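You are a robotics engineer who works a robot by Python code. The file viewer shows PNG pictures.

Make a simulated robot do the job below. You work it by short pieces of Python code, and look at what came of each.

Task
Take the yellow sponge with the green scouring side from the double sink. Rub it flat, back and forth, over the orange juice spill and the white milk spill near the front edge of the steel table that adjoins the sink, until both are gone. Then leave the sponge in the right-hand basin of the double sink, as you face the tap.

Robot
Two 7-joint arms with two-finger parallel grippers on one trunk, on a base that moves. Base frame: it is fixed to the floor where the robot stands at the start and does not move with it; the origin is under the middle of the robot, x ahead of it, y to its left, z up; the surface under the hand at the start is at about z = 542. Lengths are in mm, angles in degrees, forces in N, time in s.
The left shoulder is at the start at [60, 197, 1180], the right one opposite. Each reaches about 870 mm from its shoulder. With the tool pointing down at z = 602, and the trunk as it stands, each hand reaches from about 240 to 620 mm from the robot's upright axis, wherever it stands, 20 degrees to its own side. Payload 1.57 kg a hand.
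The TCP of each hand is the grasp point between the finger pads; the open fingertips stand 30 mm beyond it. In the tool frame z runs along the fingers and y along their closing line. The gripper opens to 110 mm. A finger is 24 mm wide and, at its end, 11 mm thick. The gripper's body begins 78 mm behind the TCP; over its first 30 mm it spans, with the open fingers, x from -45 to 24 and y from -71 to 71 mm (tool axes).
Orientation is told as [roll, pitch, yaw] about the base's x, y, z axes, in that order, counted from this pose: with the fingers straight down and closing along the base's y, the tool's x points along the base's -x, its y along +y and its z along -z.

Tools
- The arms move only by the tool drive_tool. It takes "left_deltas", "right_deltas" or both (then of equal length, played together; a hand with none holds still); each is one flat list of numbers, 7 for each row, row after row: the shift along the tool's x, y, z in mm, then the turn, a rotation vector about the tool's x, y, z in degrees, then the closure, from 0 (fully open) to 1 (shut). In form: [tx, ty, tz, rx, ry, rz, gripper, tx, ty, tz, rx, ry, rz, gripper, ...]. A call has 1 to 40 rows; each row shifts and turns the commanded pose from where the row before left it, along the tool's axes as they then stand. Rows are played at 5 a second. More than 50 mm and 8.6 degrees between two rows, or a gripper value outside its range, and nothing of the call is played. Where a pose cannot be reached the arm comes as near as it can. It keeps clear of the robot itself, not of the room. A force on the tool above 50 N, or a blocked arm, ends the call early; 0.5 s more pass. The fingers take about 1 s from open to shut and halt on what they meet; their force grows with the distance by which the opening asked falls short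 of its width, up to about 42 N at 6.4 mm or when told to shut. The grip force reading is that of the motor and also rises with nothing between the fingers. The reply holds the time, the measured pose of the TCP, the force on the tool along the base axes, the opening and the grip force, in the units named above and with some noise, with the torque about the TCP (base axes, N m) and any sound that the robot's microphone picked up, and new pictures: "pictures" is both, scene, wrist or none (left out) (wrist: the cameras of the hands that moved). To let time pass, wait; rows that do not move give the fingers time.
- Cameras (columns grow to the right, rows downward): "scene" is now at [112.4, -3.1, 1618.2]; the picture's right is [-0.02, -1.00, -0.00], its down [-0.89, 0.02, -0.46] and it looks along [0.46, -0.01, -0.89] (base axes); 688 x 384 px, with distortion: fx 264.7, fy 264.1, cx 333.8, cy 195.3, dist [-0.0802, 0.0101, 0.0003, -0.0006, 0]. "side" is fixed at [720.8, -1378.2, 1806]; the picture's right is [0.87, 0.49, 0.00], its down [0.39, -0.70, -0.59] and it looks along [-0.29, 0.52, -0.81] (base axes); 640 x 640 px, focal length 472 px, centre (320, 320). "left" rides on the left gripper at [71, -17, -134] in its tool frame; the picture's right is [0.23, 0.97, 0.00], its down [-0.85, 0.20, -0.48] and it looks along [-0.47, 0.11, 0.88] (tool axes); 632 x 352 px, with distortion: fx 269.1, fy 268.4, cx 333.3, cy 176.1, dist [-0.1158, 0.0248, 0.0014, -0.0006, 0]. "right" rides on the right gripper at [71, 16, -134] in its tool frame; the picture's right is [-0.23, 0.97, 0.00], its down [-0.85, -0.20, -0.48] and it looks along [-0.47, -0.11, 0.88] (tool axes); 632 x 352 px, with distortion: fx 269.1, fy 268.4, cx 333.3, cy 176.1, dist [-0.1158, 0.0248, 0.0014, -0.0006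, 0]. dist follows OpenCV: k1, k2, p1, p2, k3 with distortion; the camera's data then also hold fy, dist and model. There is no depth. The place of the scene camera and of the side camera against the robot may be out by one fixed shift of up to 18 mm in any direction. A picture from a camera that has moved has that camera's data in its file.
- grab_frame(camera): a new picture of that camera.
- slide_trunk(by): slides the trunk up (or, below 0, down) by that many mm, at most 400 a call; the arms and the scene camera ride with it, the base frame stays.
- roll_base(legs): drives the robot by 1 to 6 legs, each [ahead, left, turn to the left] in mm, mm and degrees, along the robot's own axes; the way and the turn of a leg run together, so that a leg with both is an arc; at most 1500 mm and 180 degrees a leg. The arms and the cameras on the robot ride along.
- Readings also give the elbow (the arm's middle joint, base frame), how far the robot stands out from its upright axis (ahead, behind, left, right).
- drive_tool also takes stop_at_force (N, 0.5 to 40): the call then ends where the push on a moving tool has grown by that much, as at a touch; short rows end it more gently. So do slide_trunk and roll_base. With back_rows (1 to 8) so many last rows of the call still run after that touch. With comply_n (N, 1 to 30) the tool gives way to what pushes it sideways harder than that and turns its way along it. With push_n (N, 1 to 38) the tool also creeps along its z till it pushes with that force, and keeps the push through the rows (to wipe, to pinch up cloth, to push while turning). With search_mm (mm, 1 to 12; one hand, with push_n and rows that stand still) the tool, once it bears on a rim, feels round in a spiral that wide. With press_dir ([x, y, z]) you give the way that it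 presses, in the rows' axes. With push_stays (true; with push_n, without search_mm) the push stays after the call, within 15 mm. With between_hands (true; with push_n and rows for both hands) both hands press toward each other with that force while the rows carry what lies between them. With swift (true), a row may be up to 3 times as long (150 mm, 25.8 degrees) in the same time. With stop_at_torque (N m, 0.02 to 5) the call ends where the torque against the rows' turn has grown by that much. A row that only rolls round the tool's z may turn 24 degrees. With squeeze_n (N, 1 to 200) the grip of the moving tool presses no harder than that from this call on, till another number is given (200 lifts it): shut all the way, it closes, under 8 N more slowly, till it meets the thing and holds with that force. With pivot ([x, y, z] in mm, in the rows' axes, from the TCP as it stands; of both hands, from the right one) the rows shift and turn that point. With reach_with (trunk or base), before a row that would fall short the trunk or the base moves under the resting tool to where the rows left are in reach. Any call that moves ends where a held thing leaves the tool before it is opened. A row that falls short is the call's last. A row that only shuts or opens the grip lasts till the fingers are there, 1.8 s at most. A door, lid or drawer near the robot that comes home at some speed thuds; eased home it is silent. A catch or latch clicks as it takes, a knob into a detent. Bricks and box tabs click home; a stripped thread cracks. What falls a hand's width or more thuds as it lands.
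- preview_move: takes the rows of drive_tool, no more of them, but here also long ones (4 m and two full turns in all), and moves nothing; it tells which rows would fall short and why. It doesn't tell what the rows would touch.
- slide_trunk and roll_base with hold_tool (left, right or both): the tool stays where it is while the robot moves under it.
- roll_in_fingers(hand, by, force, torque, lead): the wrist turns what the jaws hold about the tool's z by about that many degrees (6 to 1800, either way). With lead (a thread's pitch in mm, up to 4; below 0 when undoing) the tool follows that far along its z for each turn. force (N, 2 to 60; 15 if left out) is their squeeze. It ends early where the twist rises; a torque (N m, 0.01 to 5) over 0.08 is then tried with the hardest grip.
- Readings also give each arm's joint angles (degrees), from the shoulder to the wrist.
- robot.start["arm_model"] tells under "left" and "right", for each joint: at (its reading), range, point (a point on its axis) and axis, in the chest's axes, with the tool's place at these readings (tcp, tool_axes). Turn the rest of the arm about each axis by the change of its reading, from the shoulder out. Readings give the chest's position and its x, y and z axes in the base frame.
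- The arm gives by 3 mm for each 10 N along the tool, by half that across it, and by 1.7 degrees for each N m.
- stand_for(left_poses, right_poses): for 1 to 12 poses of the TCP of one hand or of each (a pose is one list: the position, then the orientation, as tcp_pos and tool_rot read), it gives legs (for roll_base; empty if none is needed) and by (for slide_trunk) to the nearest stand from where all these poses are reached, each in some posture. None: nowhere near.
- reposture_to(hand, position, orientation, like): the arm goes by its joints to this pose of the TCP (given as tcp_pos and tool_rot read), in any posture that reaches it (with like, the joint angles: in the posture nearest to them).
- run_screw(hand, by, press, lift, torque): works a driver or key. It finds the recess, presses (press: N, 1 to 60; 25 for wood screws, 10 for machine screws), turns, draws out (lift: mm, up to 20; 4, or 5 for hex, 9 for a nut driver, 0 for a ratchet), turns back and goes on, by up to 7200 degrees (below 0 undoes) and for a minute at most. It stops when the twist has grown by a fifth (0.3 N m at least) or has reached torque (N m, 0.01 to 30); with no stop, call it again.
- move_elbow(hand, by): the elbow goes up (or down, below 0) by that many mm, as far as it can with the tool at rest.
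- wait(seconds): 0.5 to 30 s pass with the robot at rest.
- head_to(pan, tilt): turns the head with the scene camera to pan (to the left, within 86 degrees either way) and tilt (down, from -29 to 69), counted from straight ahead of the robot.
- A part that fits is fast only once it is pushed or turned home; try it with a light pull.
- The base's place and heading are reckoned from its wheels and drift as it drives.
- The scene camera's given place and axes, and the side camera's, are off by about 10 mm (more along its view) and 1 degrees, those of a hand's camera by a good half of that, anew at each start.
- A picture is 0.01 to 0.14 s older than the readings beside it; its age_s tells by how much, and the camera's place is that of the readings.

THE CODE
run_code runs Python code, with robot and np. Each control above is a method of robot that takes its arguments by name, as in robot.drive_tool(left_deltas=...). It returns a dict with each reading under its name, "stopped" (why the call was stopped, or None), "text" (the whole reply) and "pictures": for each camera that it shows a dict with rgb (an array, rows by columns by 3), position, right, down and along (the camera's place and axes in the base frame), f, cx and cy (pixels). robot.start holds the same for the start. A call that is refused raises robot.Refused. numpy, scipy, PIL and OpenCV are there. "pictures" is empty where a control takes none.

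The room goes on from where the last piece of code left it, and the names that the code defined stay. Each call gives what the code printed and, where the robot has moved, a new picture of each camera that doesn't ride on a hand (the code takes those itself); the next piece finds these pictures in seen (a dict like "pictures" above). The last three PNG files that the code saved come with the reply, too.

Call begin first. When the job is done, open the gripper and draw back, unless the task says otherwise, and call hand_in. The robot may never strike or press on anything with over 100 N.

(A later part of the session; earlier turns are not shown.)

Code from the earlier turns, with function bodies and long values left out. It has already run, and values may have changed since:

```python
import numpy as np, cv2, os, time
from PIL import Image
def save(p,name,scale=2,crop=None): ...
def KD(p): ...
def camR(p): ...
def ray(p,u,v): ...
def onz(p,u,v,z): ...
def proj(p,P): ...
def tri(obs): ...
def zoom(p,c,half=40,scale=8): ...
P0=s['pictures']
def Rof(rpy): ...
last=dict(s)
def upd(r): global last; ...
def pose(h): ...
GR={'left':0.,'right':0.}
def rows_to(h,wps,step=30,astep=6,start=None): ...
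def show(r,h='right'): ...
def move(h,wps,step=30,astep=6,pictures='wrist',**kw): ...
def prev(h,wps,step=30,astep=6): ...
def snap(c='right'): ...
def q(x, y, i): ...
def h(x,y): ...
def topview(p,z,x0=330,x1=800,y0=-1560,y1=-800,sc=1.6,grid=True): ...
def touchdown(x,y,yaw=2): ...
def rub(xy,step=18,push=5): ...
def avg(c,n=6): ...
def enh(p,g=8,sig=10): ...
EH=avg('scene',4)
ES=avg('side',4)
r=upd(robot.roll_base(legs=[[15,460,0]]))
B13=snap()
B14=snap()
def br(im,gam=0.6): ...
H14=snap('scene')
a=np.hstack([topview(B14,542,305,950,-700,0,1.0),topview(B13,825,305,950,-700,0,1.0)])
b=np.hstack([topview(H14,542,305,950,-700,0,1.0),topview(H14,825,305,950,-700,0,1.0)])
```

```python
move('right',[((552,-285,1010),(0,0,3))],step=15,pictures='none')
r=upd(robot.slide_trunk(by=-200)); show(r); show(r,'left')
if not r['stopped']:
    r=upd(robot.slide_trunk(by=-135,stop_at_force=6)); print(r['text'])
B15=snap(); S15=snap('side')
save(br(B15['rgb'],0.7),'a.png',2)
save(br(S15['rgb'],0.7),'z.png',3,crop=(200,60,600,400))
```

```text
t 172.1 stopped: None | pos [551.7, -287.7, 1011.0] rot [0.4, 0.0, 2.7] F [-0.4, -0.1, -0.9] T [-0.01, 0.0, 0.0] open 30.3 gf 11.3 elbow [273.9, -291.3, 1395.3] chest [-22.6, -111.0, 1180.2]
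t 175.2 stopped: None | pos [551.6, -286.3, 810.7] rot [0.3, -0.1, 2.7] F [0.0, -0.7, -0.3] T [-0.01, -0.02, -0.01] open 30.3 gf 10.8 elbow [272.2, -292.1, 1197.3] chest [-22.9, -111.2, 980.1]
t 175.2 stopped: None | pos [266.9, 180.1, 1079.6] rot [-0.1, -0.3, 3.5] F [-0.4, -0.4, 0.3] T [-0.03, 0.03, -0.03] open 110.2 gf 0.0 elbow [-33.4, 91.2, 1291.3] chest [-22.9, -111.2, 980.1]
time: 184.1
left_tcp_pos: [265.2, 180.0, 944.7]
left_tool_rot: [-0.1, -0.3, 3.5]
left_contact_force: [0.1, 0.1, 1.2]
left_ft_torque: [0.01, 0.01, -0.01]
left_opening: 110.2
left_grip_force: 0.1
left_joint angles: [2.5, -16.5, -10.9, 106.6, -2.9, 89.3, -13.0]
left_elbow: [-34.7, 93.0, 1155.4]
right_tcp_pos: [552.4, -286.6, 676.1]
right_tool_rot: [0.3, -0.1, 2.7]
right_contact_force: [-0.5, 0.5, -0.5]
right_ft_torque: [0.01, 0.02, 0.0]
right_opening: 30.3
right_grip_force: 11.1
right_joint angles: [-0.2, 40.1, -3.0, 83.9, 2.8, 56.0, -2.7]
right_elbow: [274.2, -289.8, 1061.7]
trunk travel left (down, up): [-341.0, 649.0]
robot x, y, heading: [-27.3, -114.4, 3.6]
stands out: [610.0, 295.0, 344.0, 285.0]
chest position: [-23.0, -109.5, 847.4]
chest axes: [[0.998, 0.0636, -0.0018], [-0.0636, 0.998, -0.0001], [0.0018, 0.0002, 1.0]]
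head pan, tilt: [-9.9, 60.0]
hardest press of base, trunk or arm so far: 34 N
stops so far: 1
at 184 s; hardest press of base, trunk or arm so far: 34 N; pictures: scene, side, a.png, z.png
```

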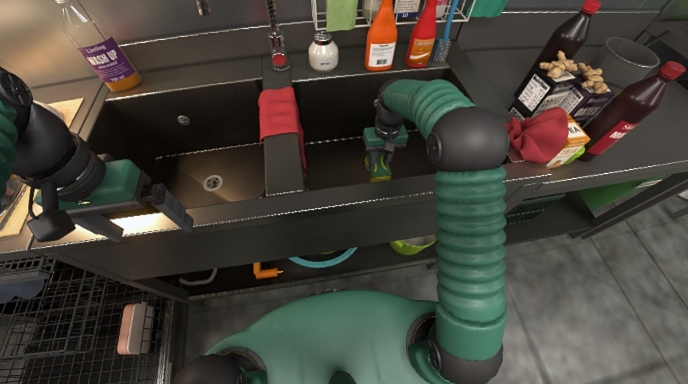

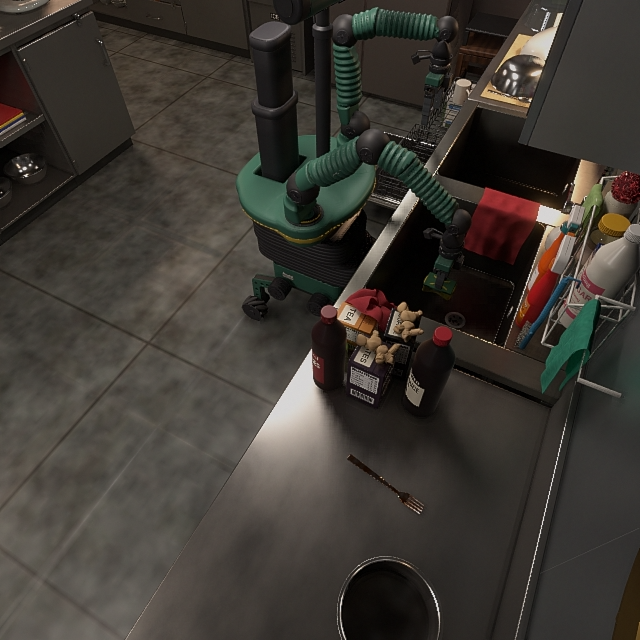

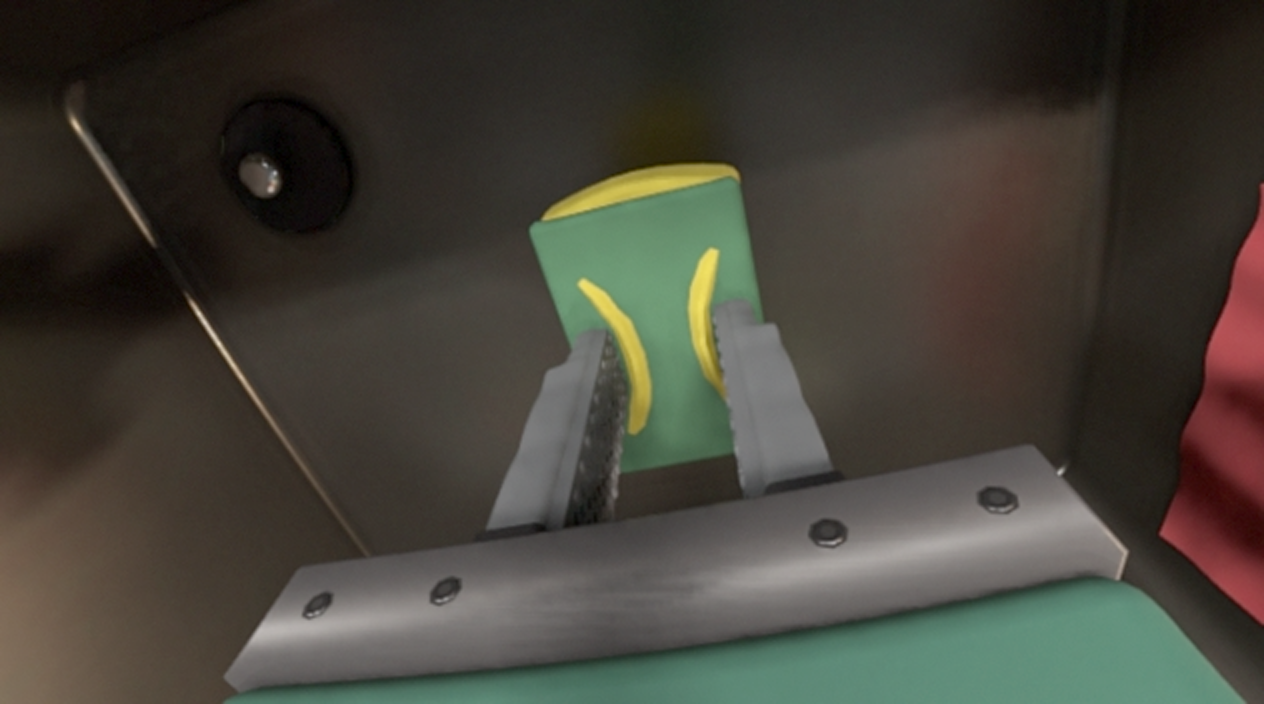

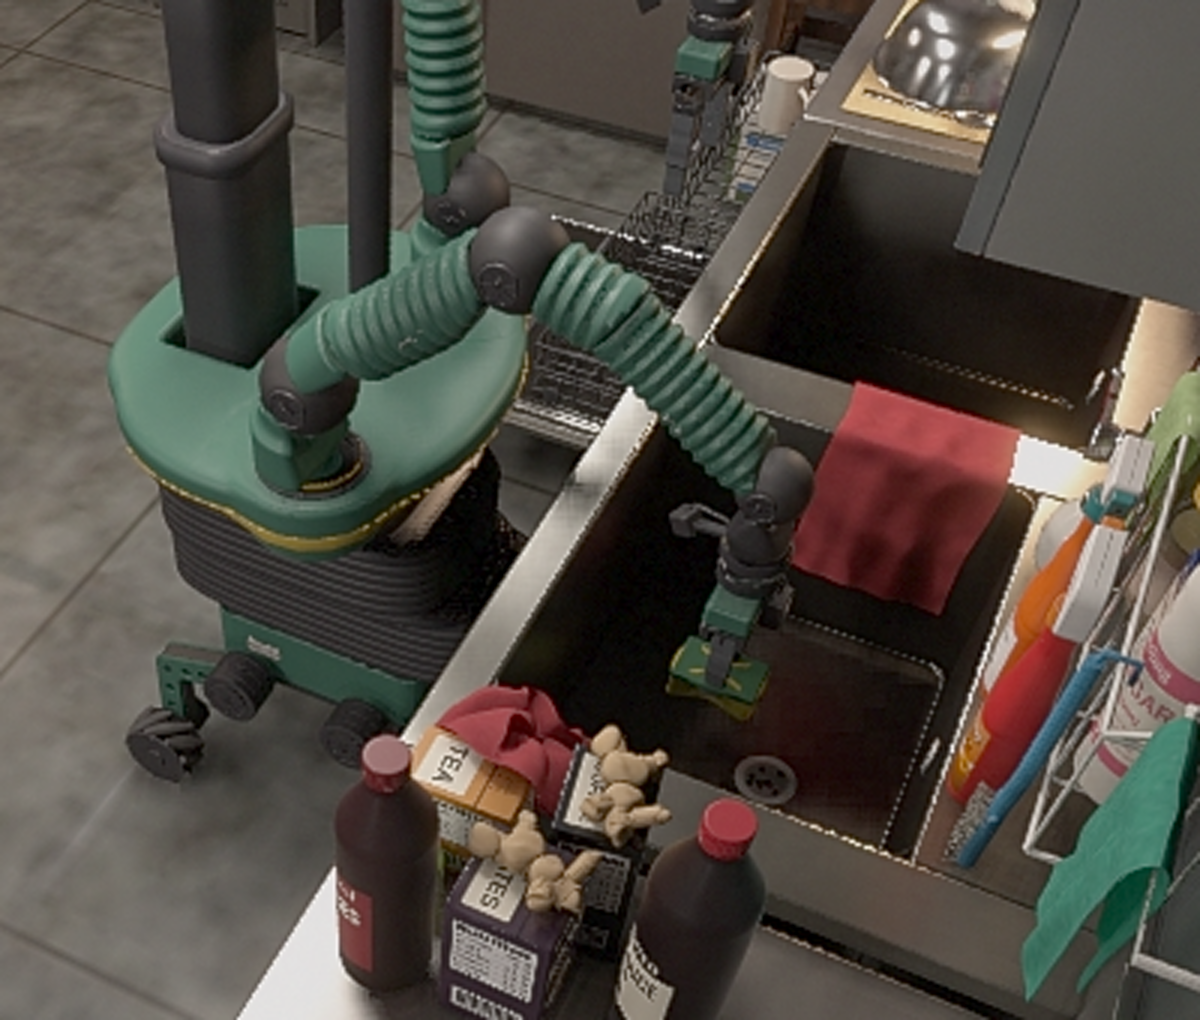

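```python
r=upd(robot.slide_trunk(by=-25,stop_at_force=6)); show(r)
r=move('right',[((550,-286,606),(0,0,3))],step=5,pictures='none',stop_at_force=4)
if not r['stopped']:
    r=upd(robot.drive_tool(right_deltas=[0,0,1.2,0,0,0,GR['right']]*24,stop_at_force=2.5,pictures='none')); print(r['text'])
B16=snap(); S16=snap('side')
save(br(B16['rgb'],0.7),'a.png',2)
save(br(S16['rgb'],0.7),'z.png',3,crop=(200,60,600,400))
```

```text
t 186.5 stopped: None | pos [552.1, -286.7, 649.6] rot [0.3, -0.1, 2.7] F [-0.6, 0.0, -0.4] T [0.02, -0.02, -0.02] open 30.3 gf 11.5 elbow [272.8, -290.1, 1035.5] chest [-23.9, -110.1, 821.5]
t 188.7 stopped: None | pos [550.3, -285.5, 605.8] rot [-0.2, 0.1, 3.2] F [0.3, 0.5, 0.2] T [0.0, 0.01, 0.03] open 30.3 gf 10.9 elbow [290.5, -286.0, 1021.0] chest [-23.9, -110.1, 821.4]
time: 192.6
left_tcp_pos: [266.7, 181.7, 920.0]
left_tool_rot: [-0.1, -0.3, 3.5]
left_contact_force: [0.0, 0.0, 0.4]
left_ft_torque: [0.0, -0.01, 0.0]
left_opening: 110.2
left_grip_force: 0.1
left_joint angles: [2.6, -16.5, -10.8, 106.5, -2.9, 89.4, -13.0]
left_elbow: [-33.0, 86.2, 1128.5]
right_tcp_pos: [550.5, -284.3, 591.0]
right_tool_rot: [-0.2, 0.1, 3.2]
right_contact_force: [0.4, -0.1, 1.1]
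right_ft_torque: [0.01, 0.01, -0.01]
right_opening: 30.9
right_grip_force: 11.5
right_joint angles: [-0.7, 45.8, -3.2, 85.8, 2.7, 48.6, -2.8]
right_elbow: [290.3, -287.9, 1014.2]
right joints allow a turn about the tool's z of: [200.0, -210.0]
trunk travel left (down, up): [-317.0, 673.0]
robot x, y, heading: [-27.3, -114.4, 3.6]
stands out: [608.0, 295.0, 344.0, 285.0]
chest position: [-24.1, -110.0, 821.4]
chest axes: [[0.998, 0.0636, -0.0017], [-0.0636, 0.998, -0.0002], [0.0017, 0.0003, 1.0]]
head pan, tilt: [-9.9, 60.0]
hardest press of base, trunk or arm so far: 34 N
stops so far: 1
stopped in row 17 (right hand): the force on the tool changed by as much as was asked; the commanded pose now lies on the row's line, as far along as the tool got
at 193 s; hardest press of base, trunk or arm so far: 34 N; pictures: scene, side, a.png, z.png
```

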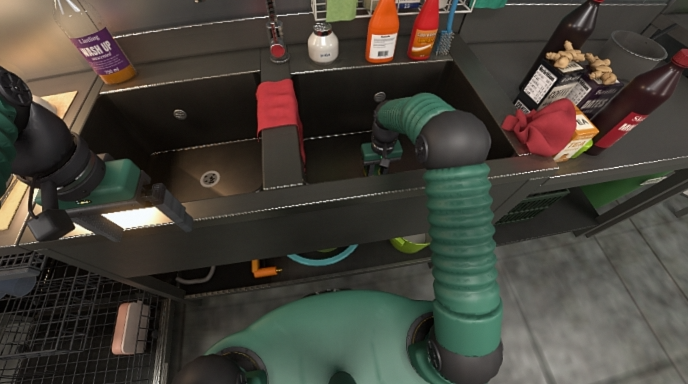

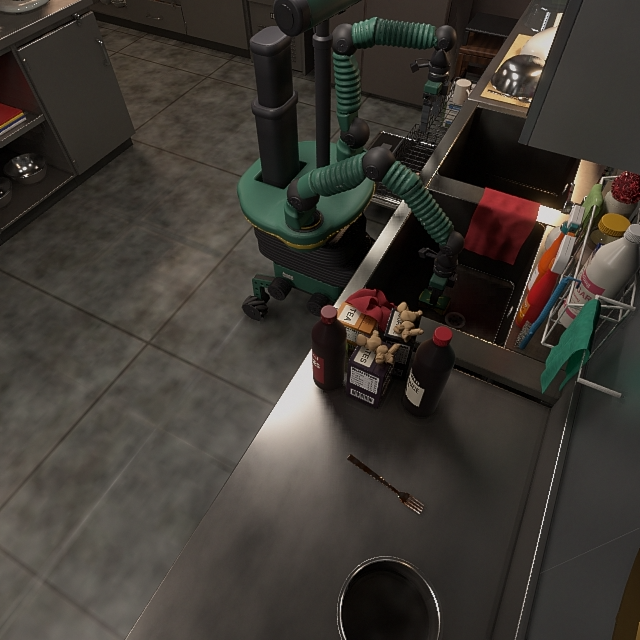

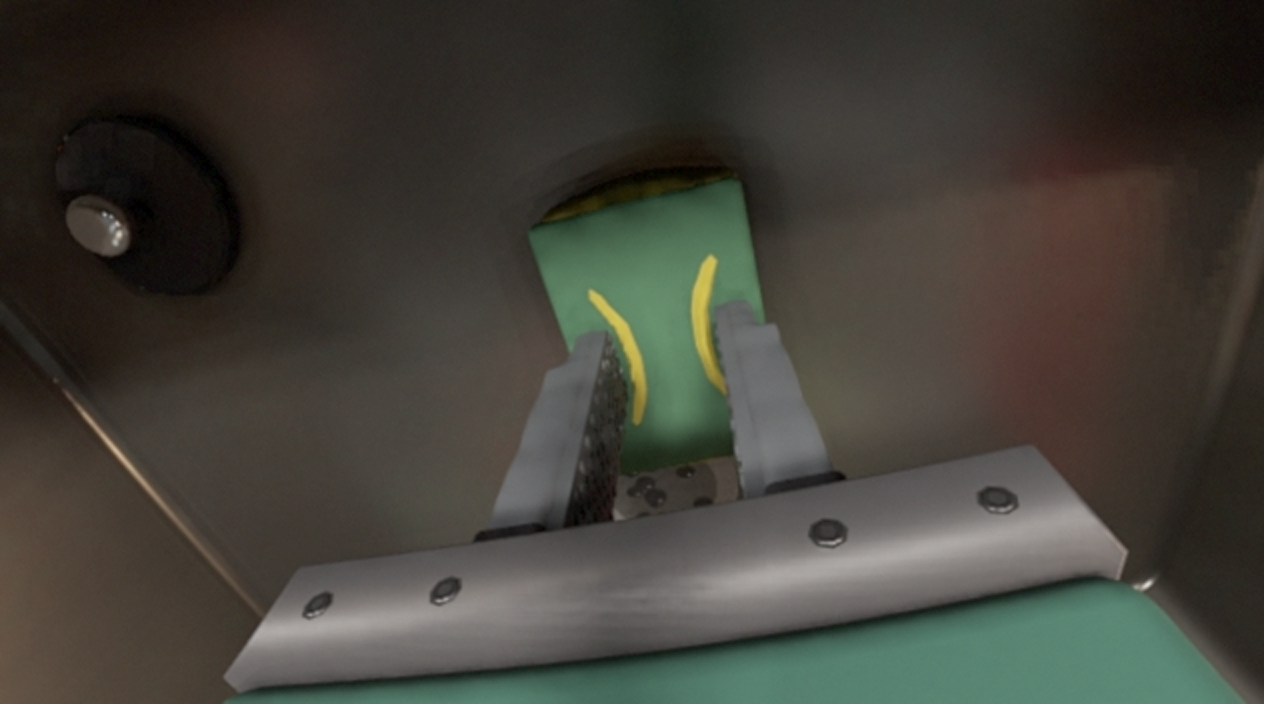

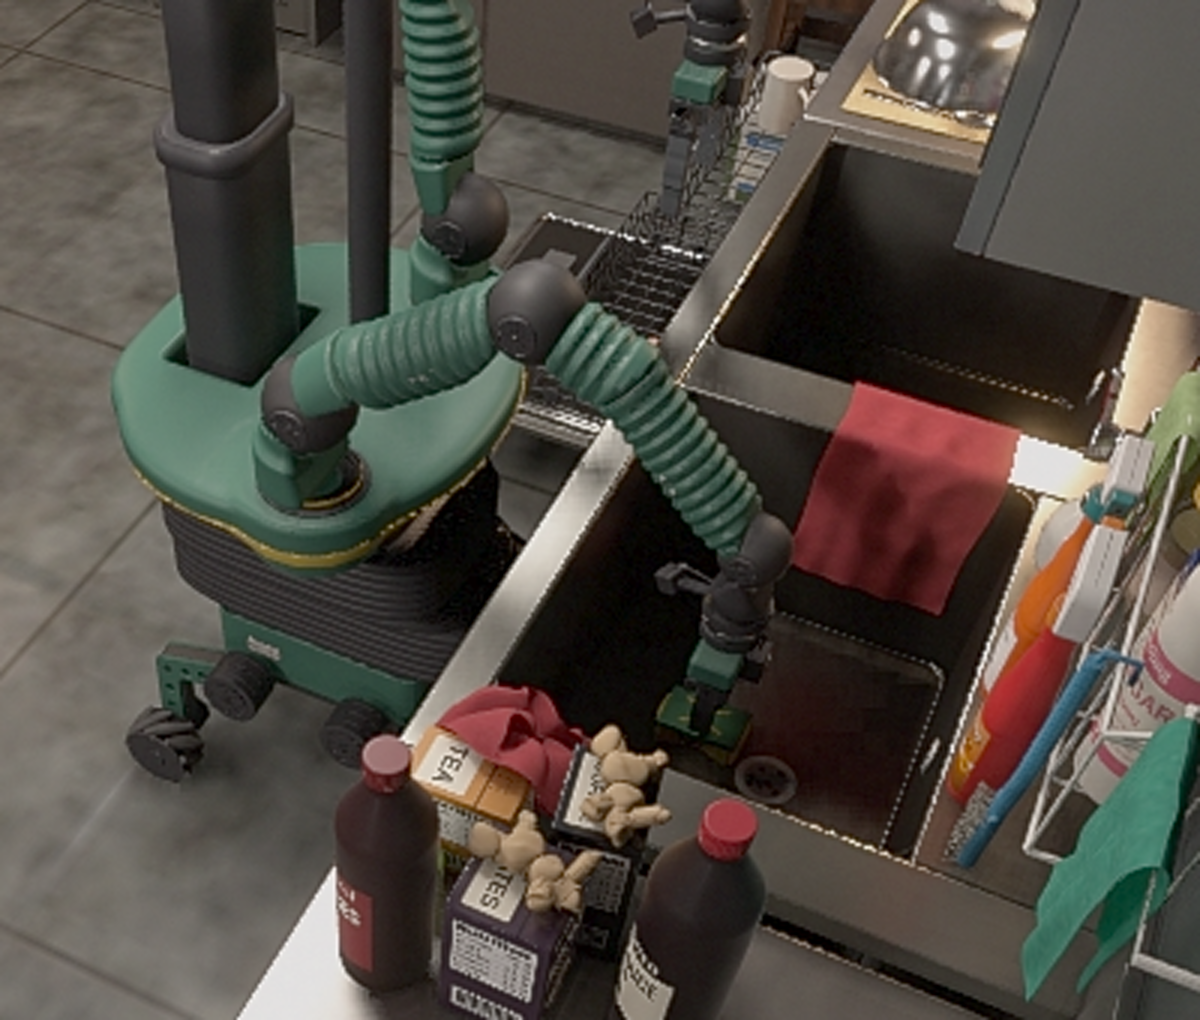

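```python
rows=[0,0,2,0,0,0,0.735]
for gg in (0.66,0.58,0.5,0.42,0.3,0.1,0.1): rows+=[0,0,0,0,0,0,gg]
GR['right']=0.1
r=upd(robot.drive_tool(right_deltas=rows,pictures='none')); show(r)
B17=snap()
move('right',[((550,-285,680),(0,0,3))],step=10,pictures='none')
B18=snap()
save(br(np.vstack([B17['rgb'],B18['rgb']]),0.7),'a.png',2)
```

```text
t 195.5 stopped: None | pos [549.8, -285.6, 589.1] rot [-0.4, 0.1, 3.2] F [0.3, -0.2, -0.3] T [0.0, -0.02, 0.02] open 98.6 gf 0.1 elbow [294.9, -289.6, 1009.8] chest [-24.0, -110.0, 821.4]
t 198.0 stopped: None | pos [550.5, -286.5, 680.5] rot [0.1, 0.1, 2.7] F [-0.1, 0.6, 0.4] T [0.0, 0.0, 0.01] open 98.6 gf 0.1 elbow [262.5, -289.9, 1048.7] chest [-24.0, -110.0, 821.4]
at 198 s; hardest press of base, trunk or arm so far: 34 N; pictures: scene, side, a.png
```

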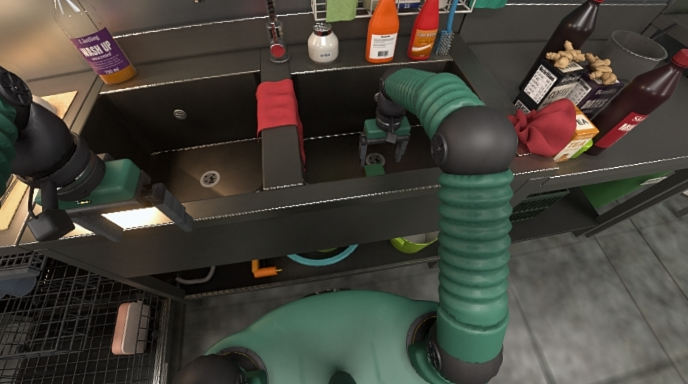

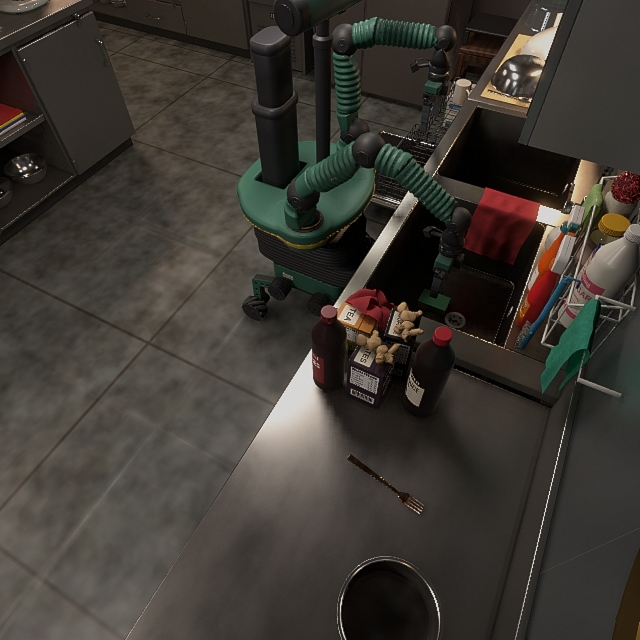

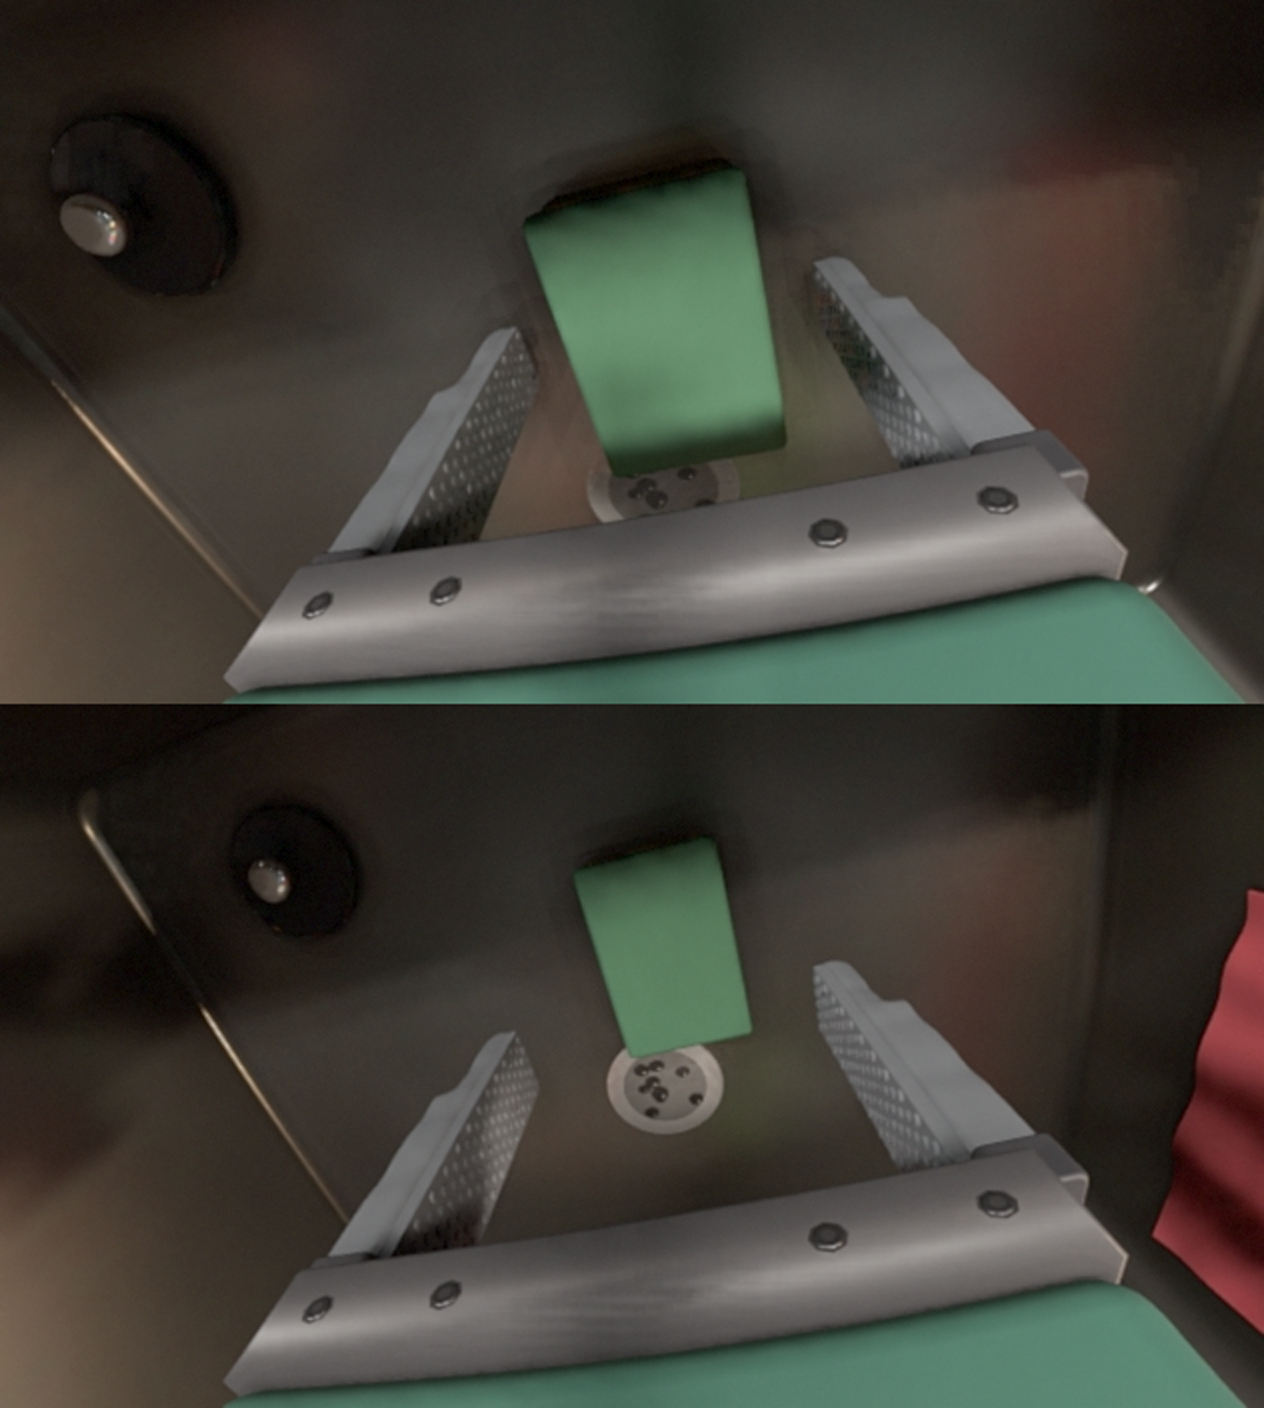

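```python
r=upd(robot.slide_trunk(by=358)); show(r)
GR['right']=0.
move('right',[((420,-340,1100),(0,0,3)),((340,-380,1130),(0,0,3))],step=20,pictures='none')
r=upd(robot.wait(seconds=2)); print(r['text'])
F1=avg('side',4); F2=snap('scene')
save(np.hstack([br(P0['side']['rgb'],0.75),br(F1['rgb'],0.75)]),'z.png',1.5)
save(br(F2['rgb'],0.75),'h.png',2)
```

```text
t 203.0 stopped: None | pos [549.6, -285.6, 1037.7] rot [0.1, 0.1, 2.7] F [1.0, 0.2, -0.3] T [-0.01, 0.01, -0.03] open 98.6 gf 0.0 elbow [263.0, -288.9, 1403.6] chest [-24.1, -110.1, 1177.3]
t 206.3 stopped: None | pos [344.1, -383.4, 1130.5] rot [0.3, 0.1, 3.2] F [0.4, 0.0, 0.0] T [0.01, -0.03, 0.03] open 109.6 gf 0.1 elbow [64.3, -313.0, 1488.1] chest [-24.5, -110.3, 1177.3]
time: 208.3
left_tcp_pos: [267.0, 180.7, 1278.0]
left_tool_rot: [-0.1, -0.3, 3.5]
left_contact_force: [-0.8, 0.5, 0.0]
left_mean force: [-0.08, -0.19, 0.18]
left_ft_torque: [0.01, 0.01, -0.02]
left_opening: 110.2
left_grip_force: 0.0
left_joint angles: [2.8, -16.3, -10.6, 105.9, -2.8, 89.8, -13.1]
left_elbow: [-30.9, 91.8, 1485.4]
right_tcp_pos: [343.9, -383.4, 1130.8]
right_tool_rot: [0.3, 0.1, 3.2]
right_contact_force: [-0.6, 0.4, 0.1]
right_mean force: [0.03, 0.06, 0.07]
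right_ft_torque: [0.0, -0.06, 0.0]
right_opening: 109.6
right_grip_force: 0.1
right_joint angles: [8.9, -3.6, -9.3, 121.9, -0.4, 61.7, -17.5]
right_elbow: [64.3, -313.0, 1488.1]
trunk travel left (down, up): [-675.0, 315.0]
robot x, y, heading: [-27.3, -114.4, 3.6]
stands out: [399.0, 295.0, 343.0, 365.0]
chest position: [-24.7, -111.7, 1177.4]
chest axes: [[0.998, 0.0636, -0.001], [-0.0636, 0.998, 0.0001], [0.001, 0.0, 1.0]]
head pan, tilt: [-9.9, 60.0]
hardest press of base, trunk or arm so far: 34 N
stops so far: 1
at 208 s; hardest press of base, trunk or arm so far: 34 N; pictures: scene, side, z.png, h.png
```

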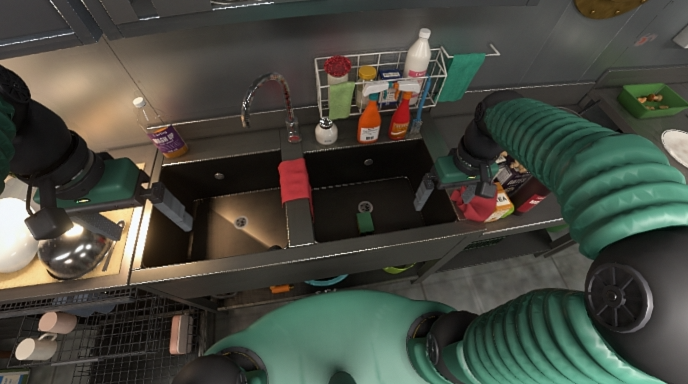

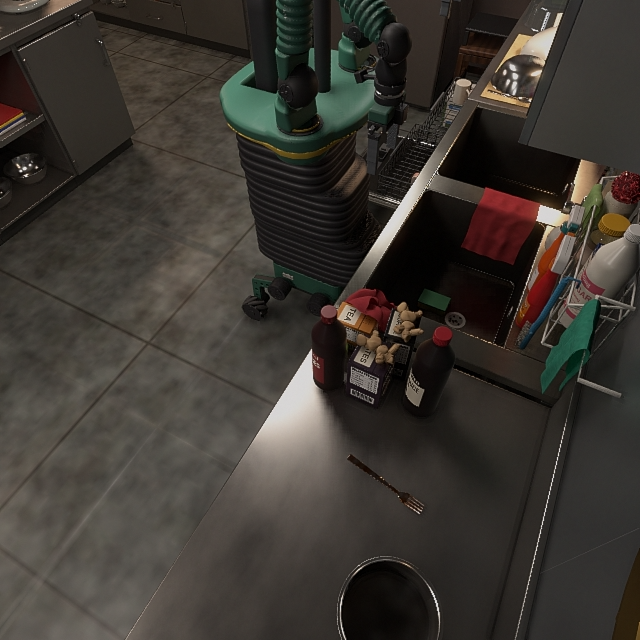

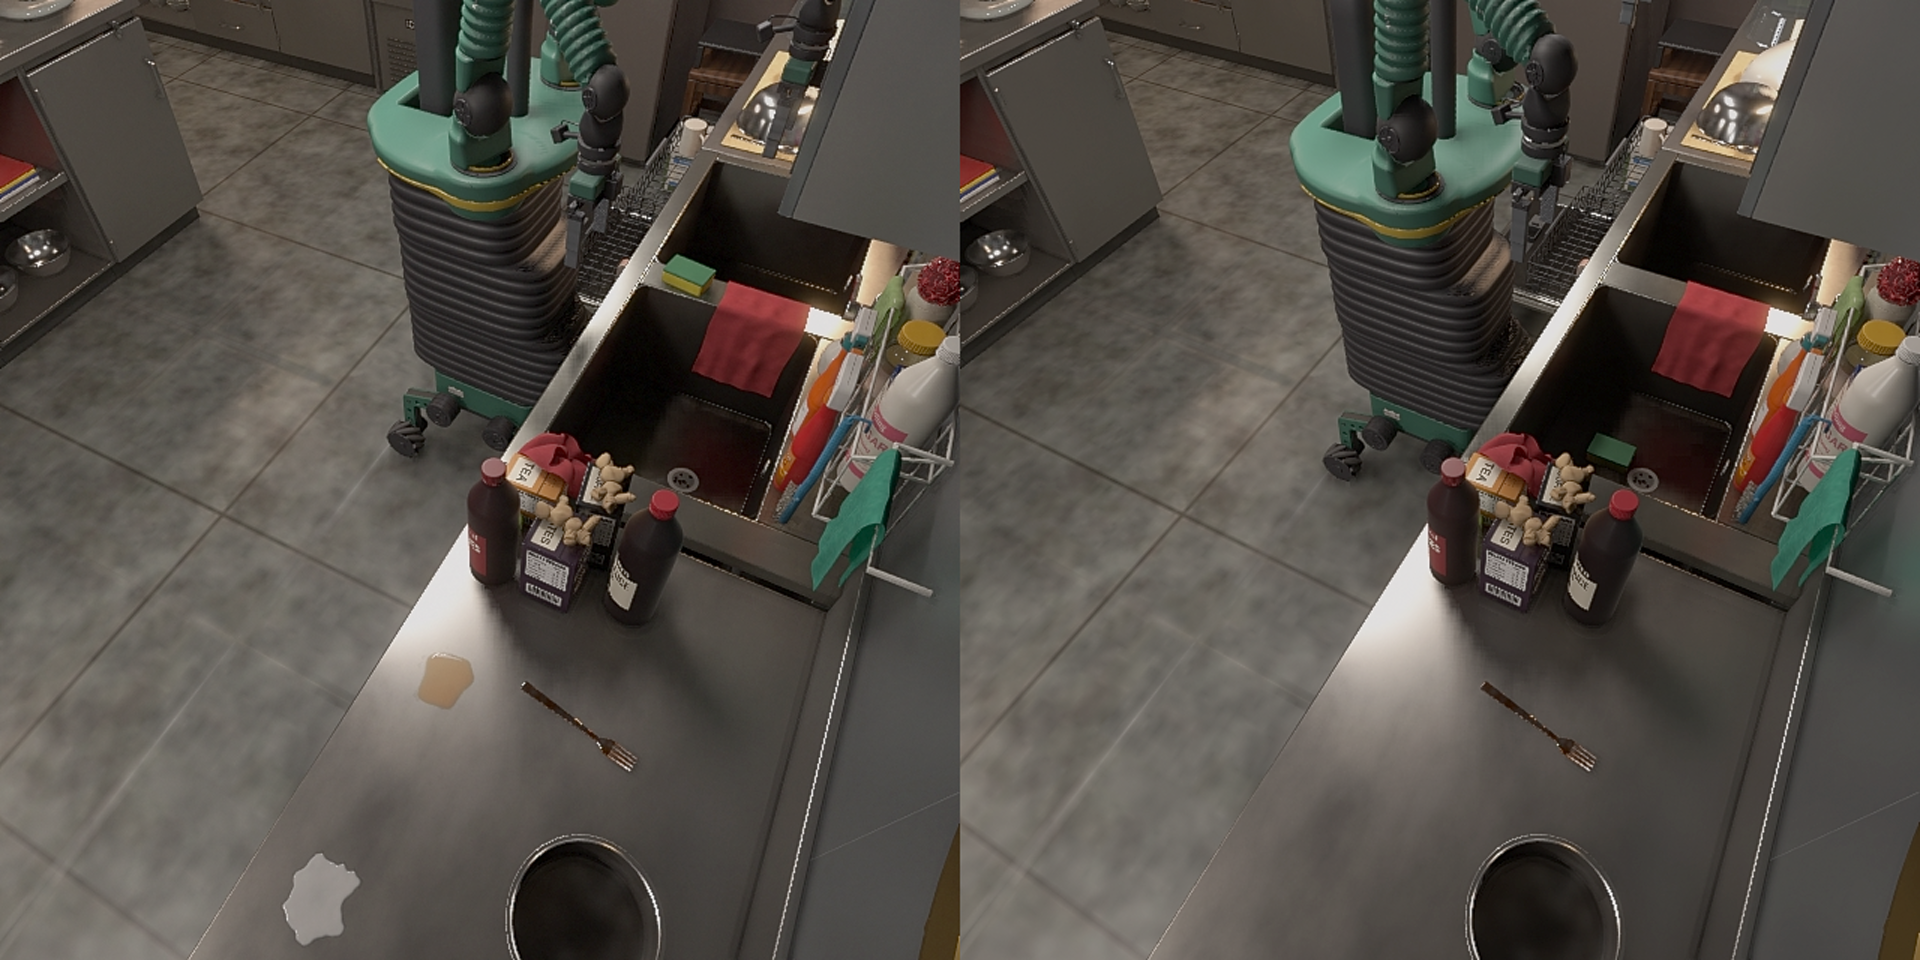

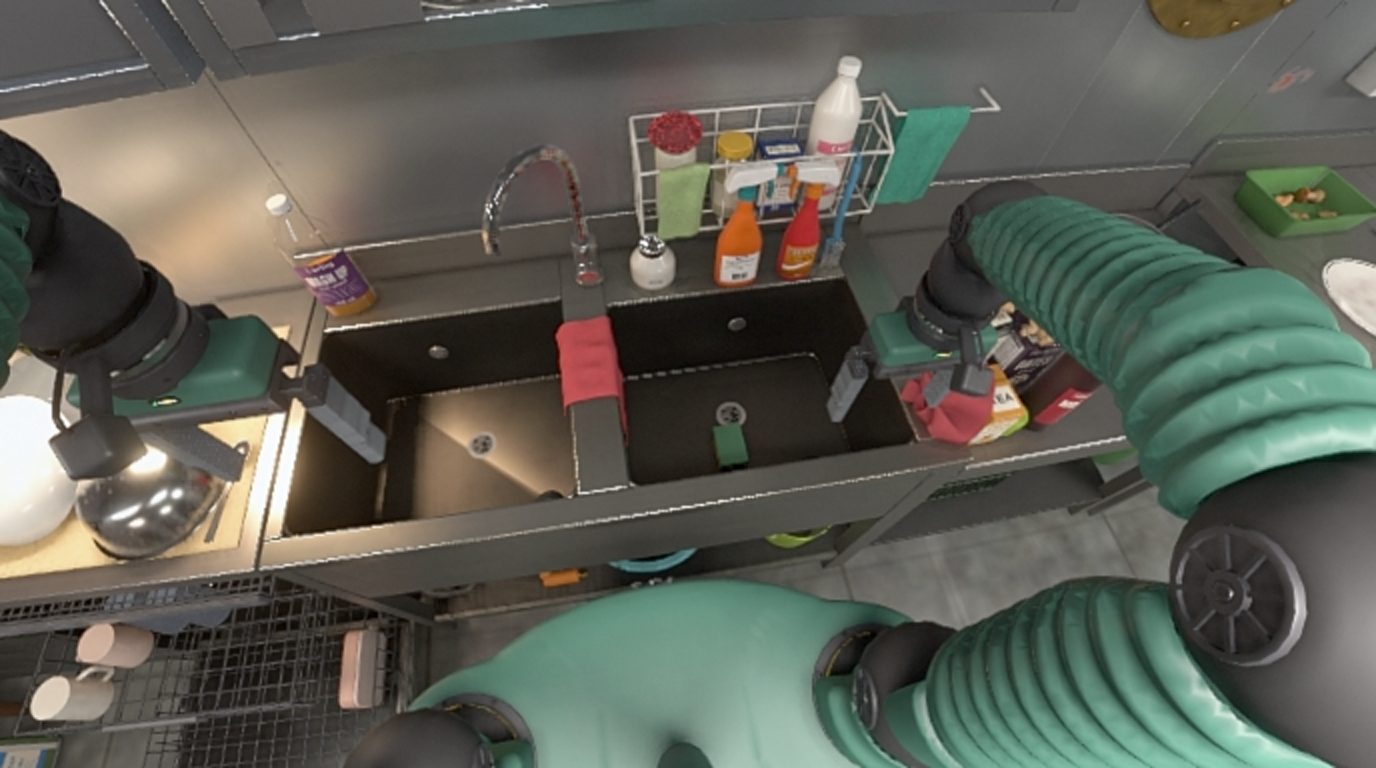

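Request:
hand_in()

```text
Handed in.
```

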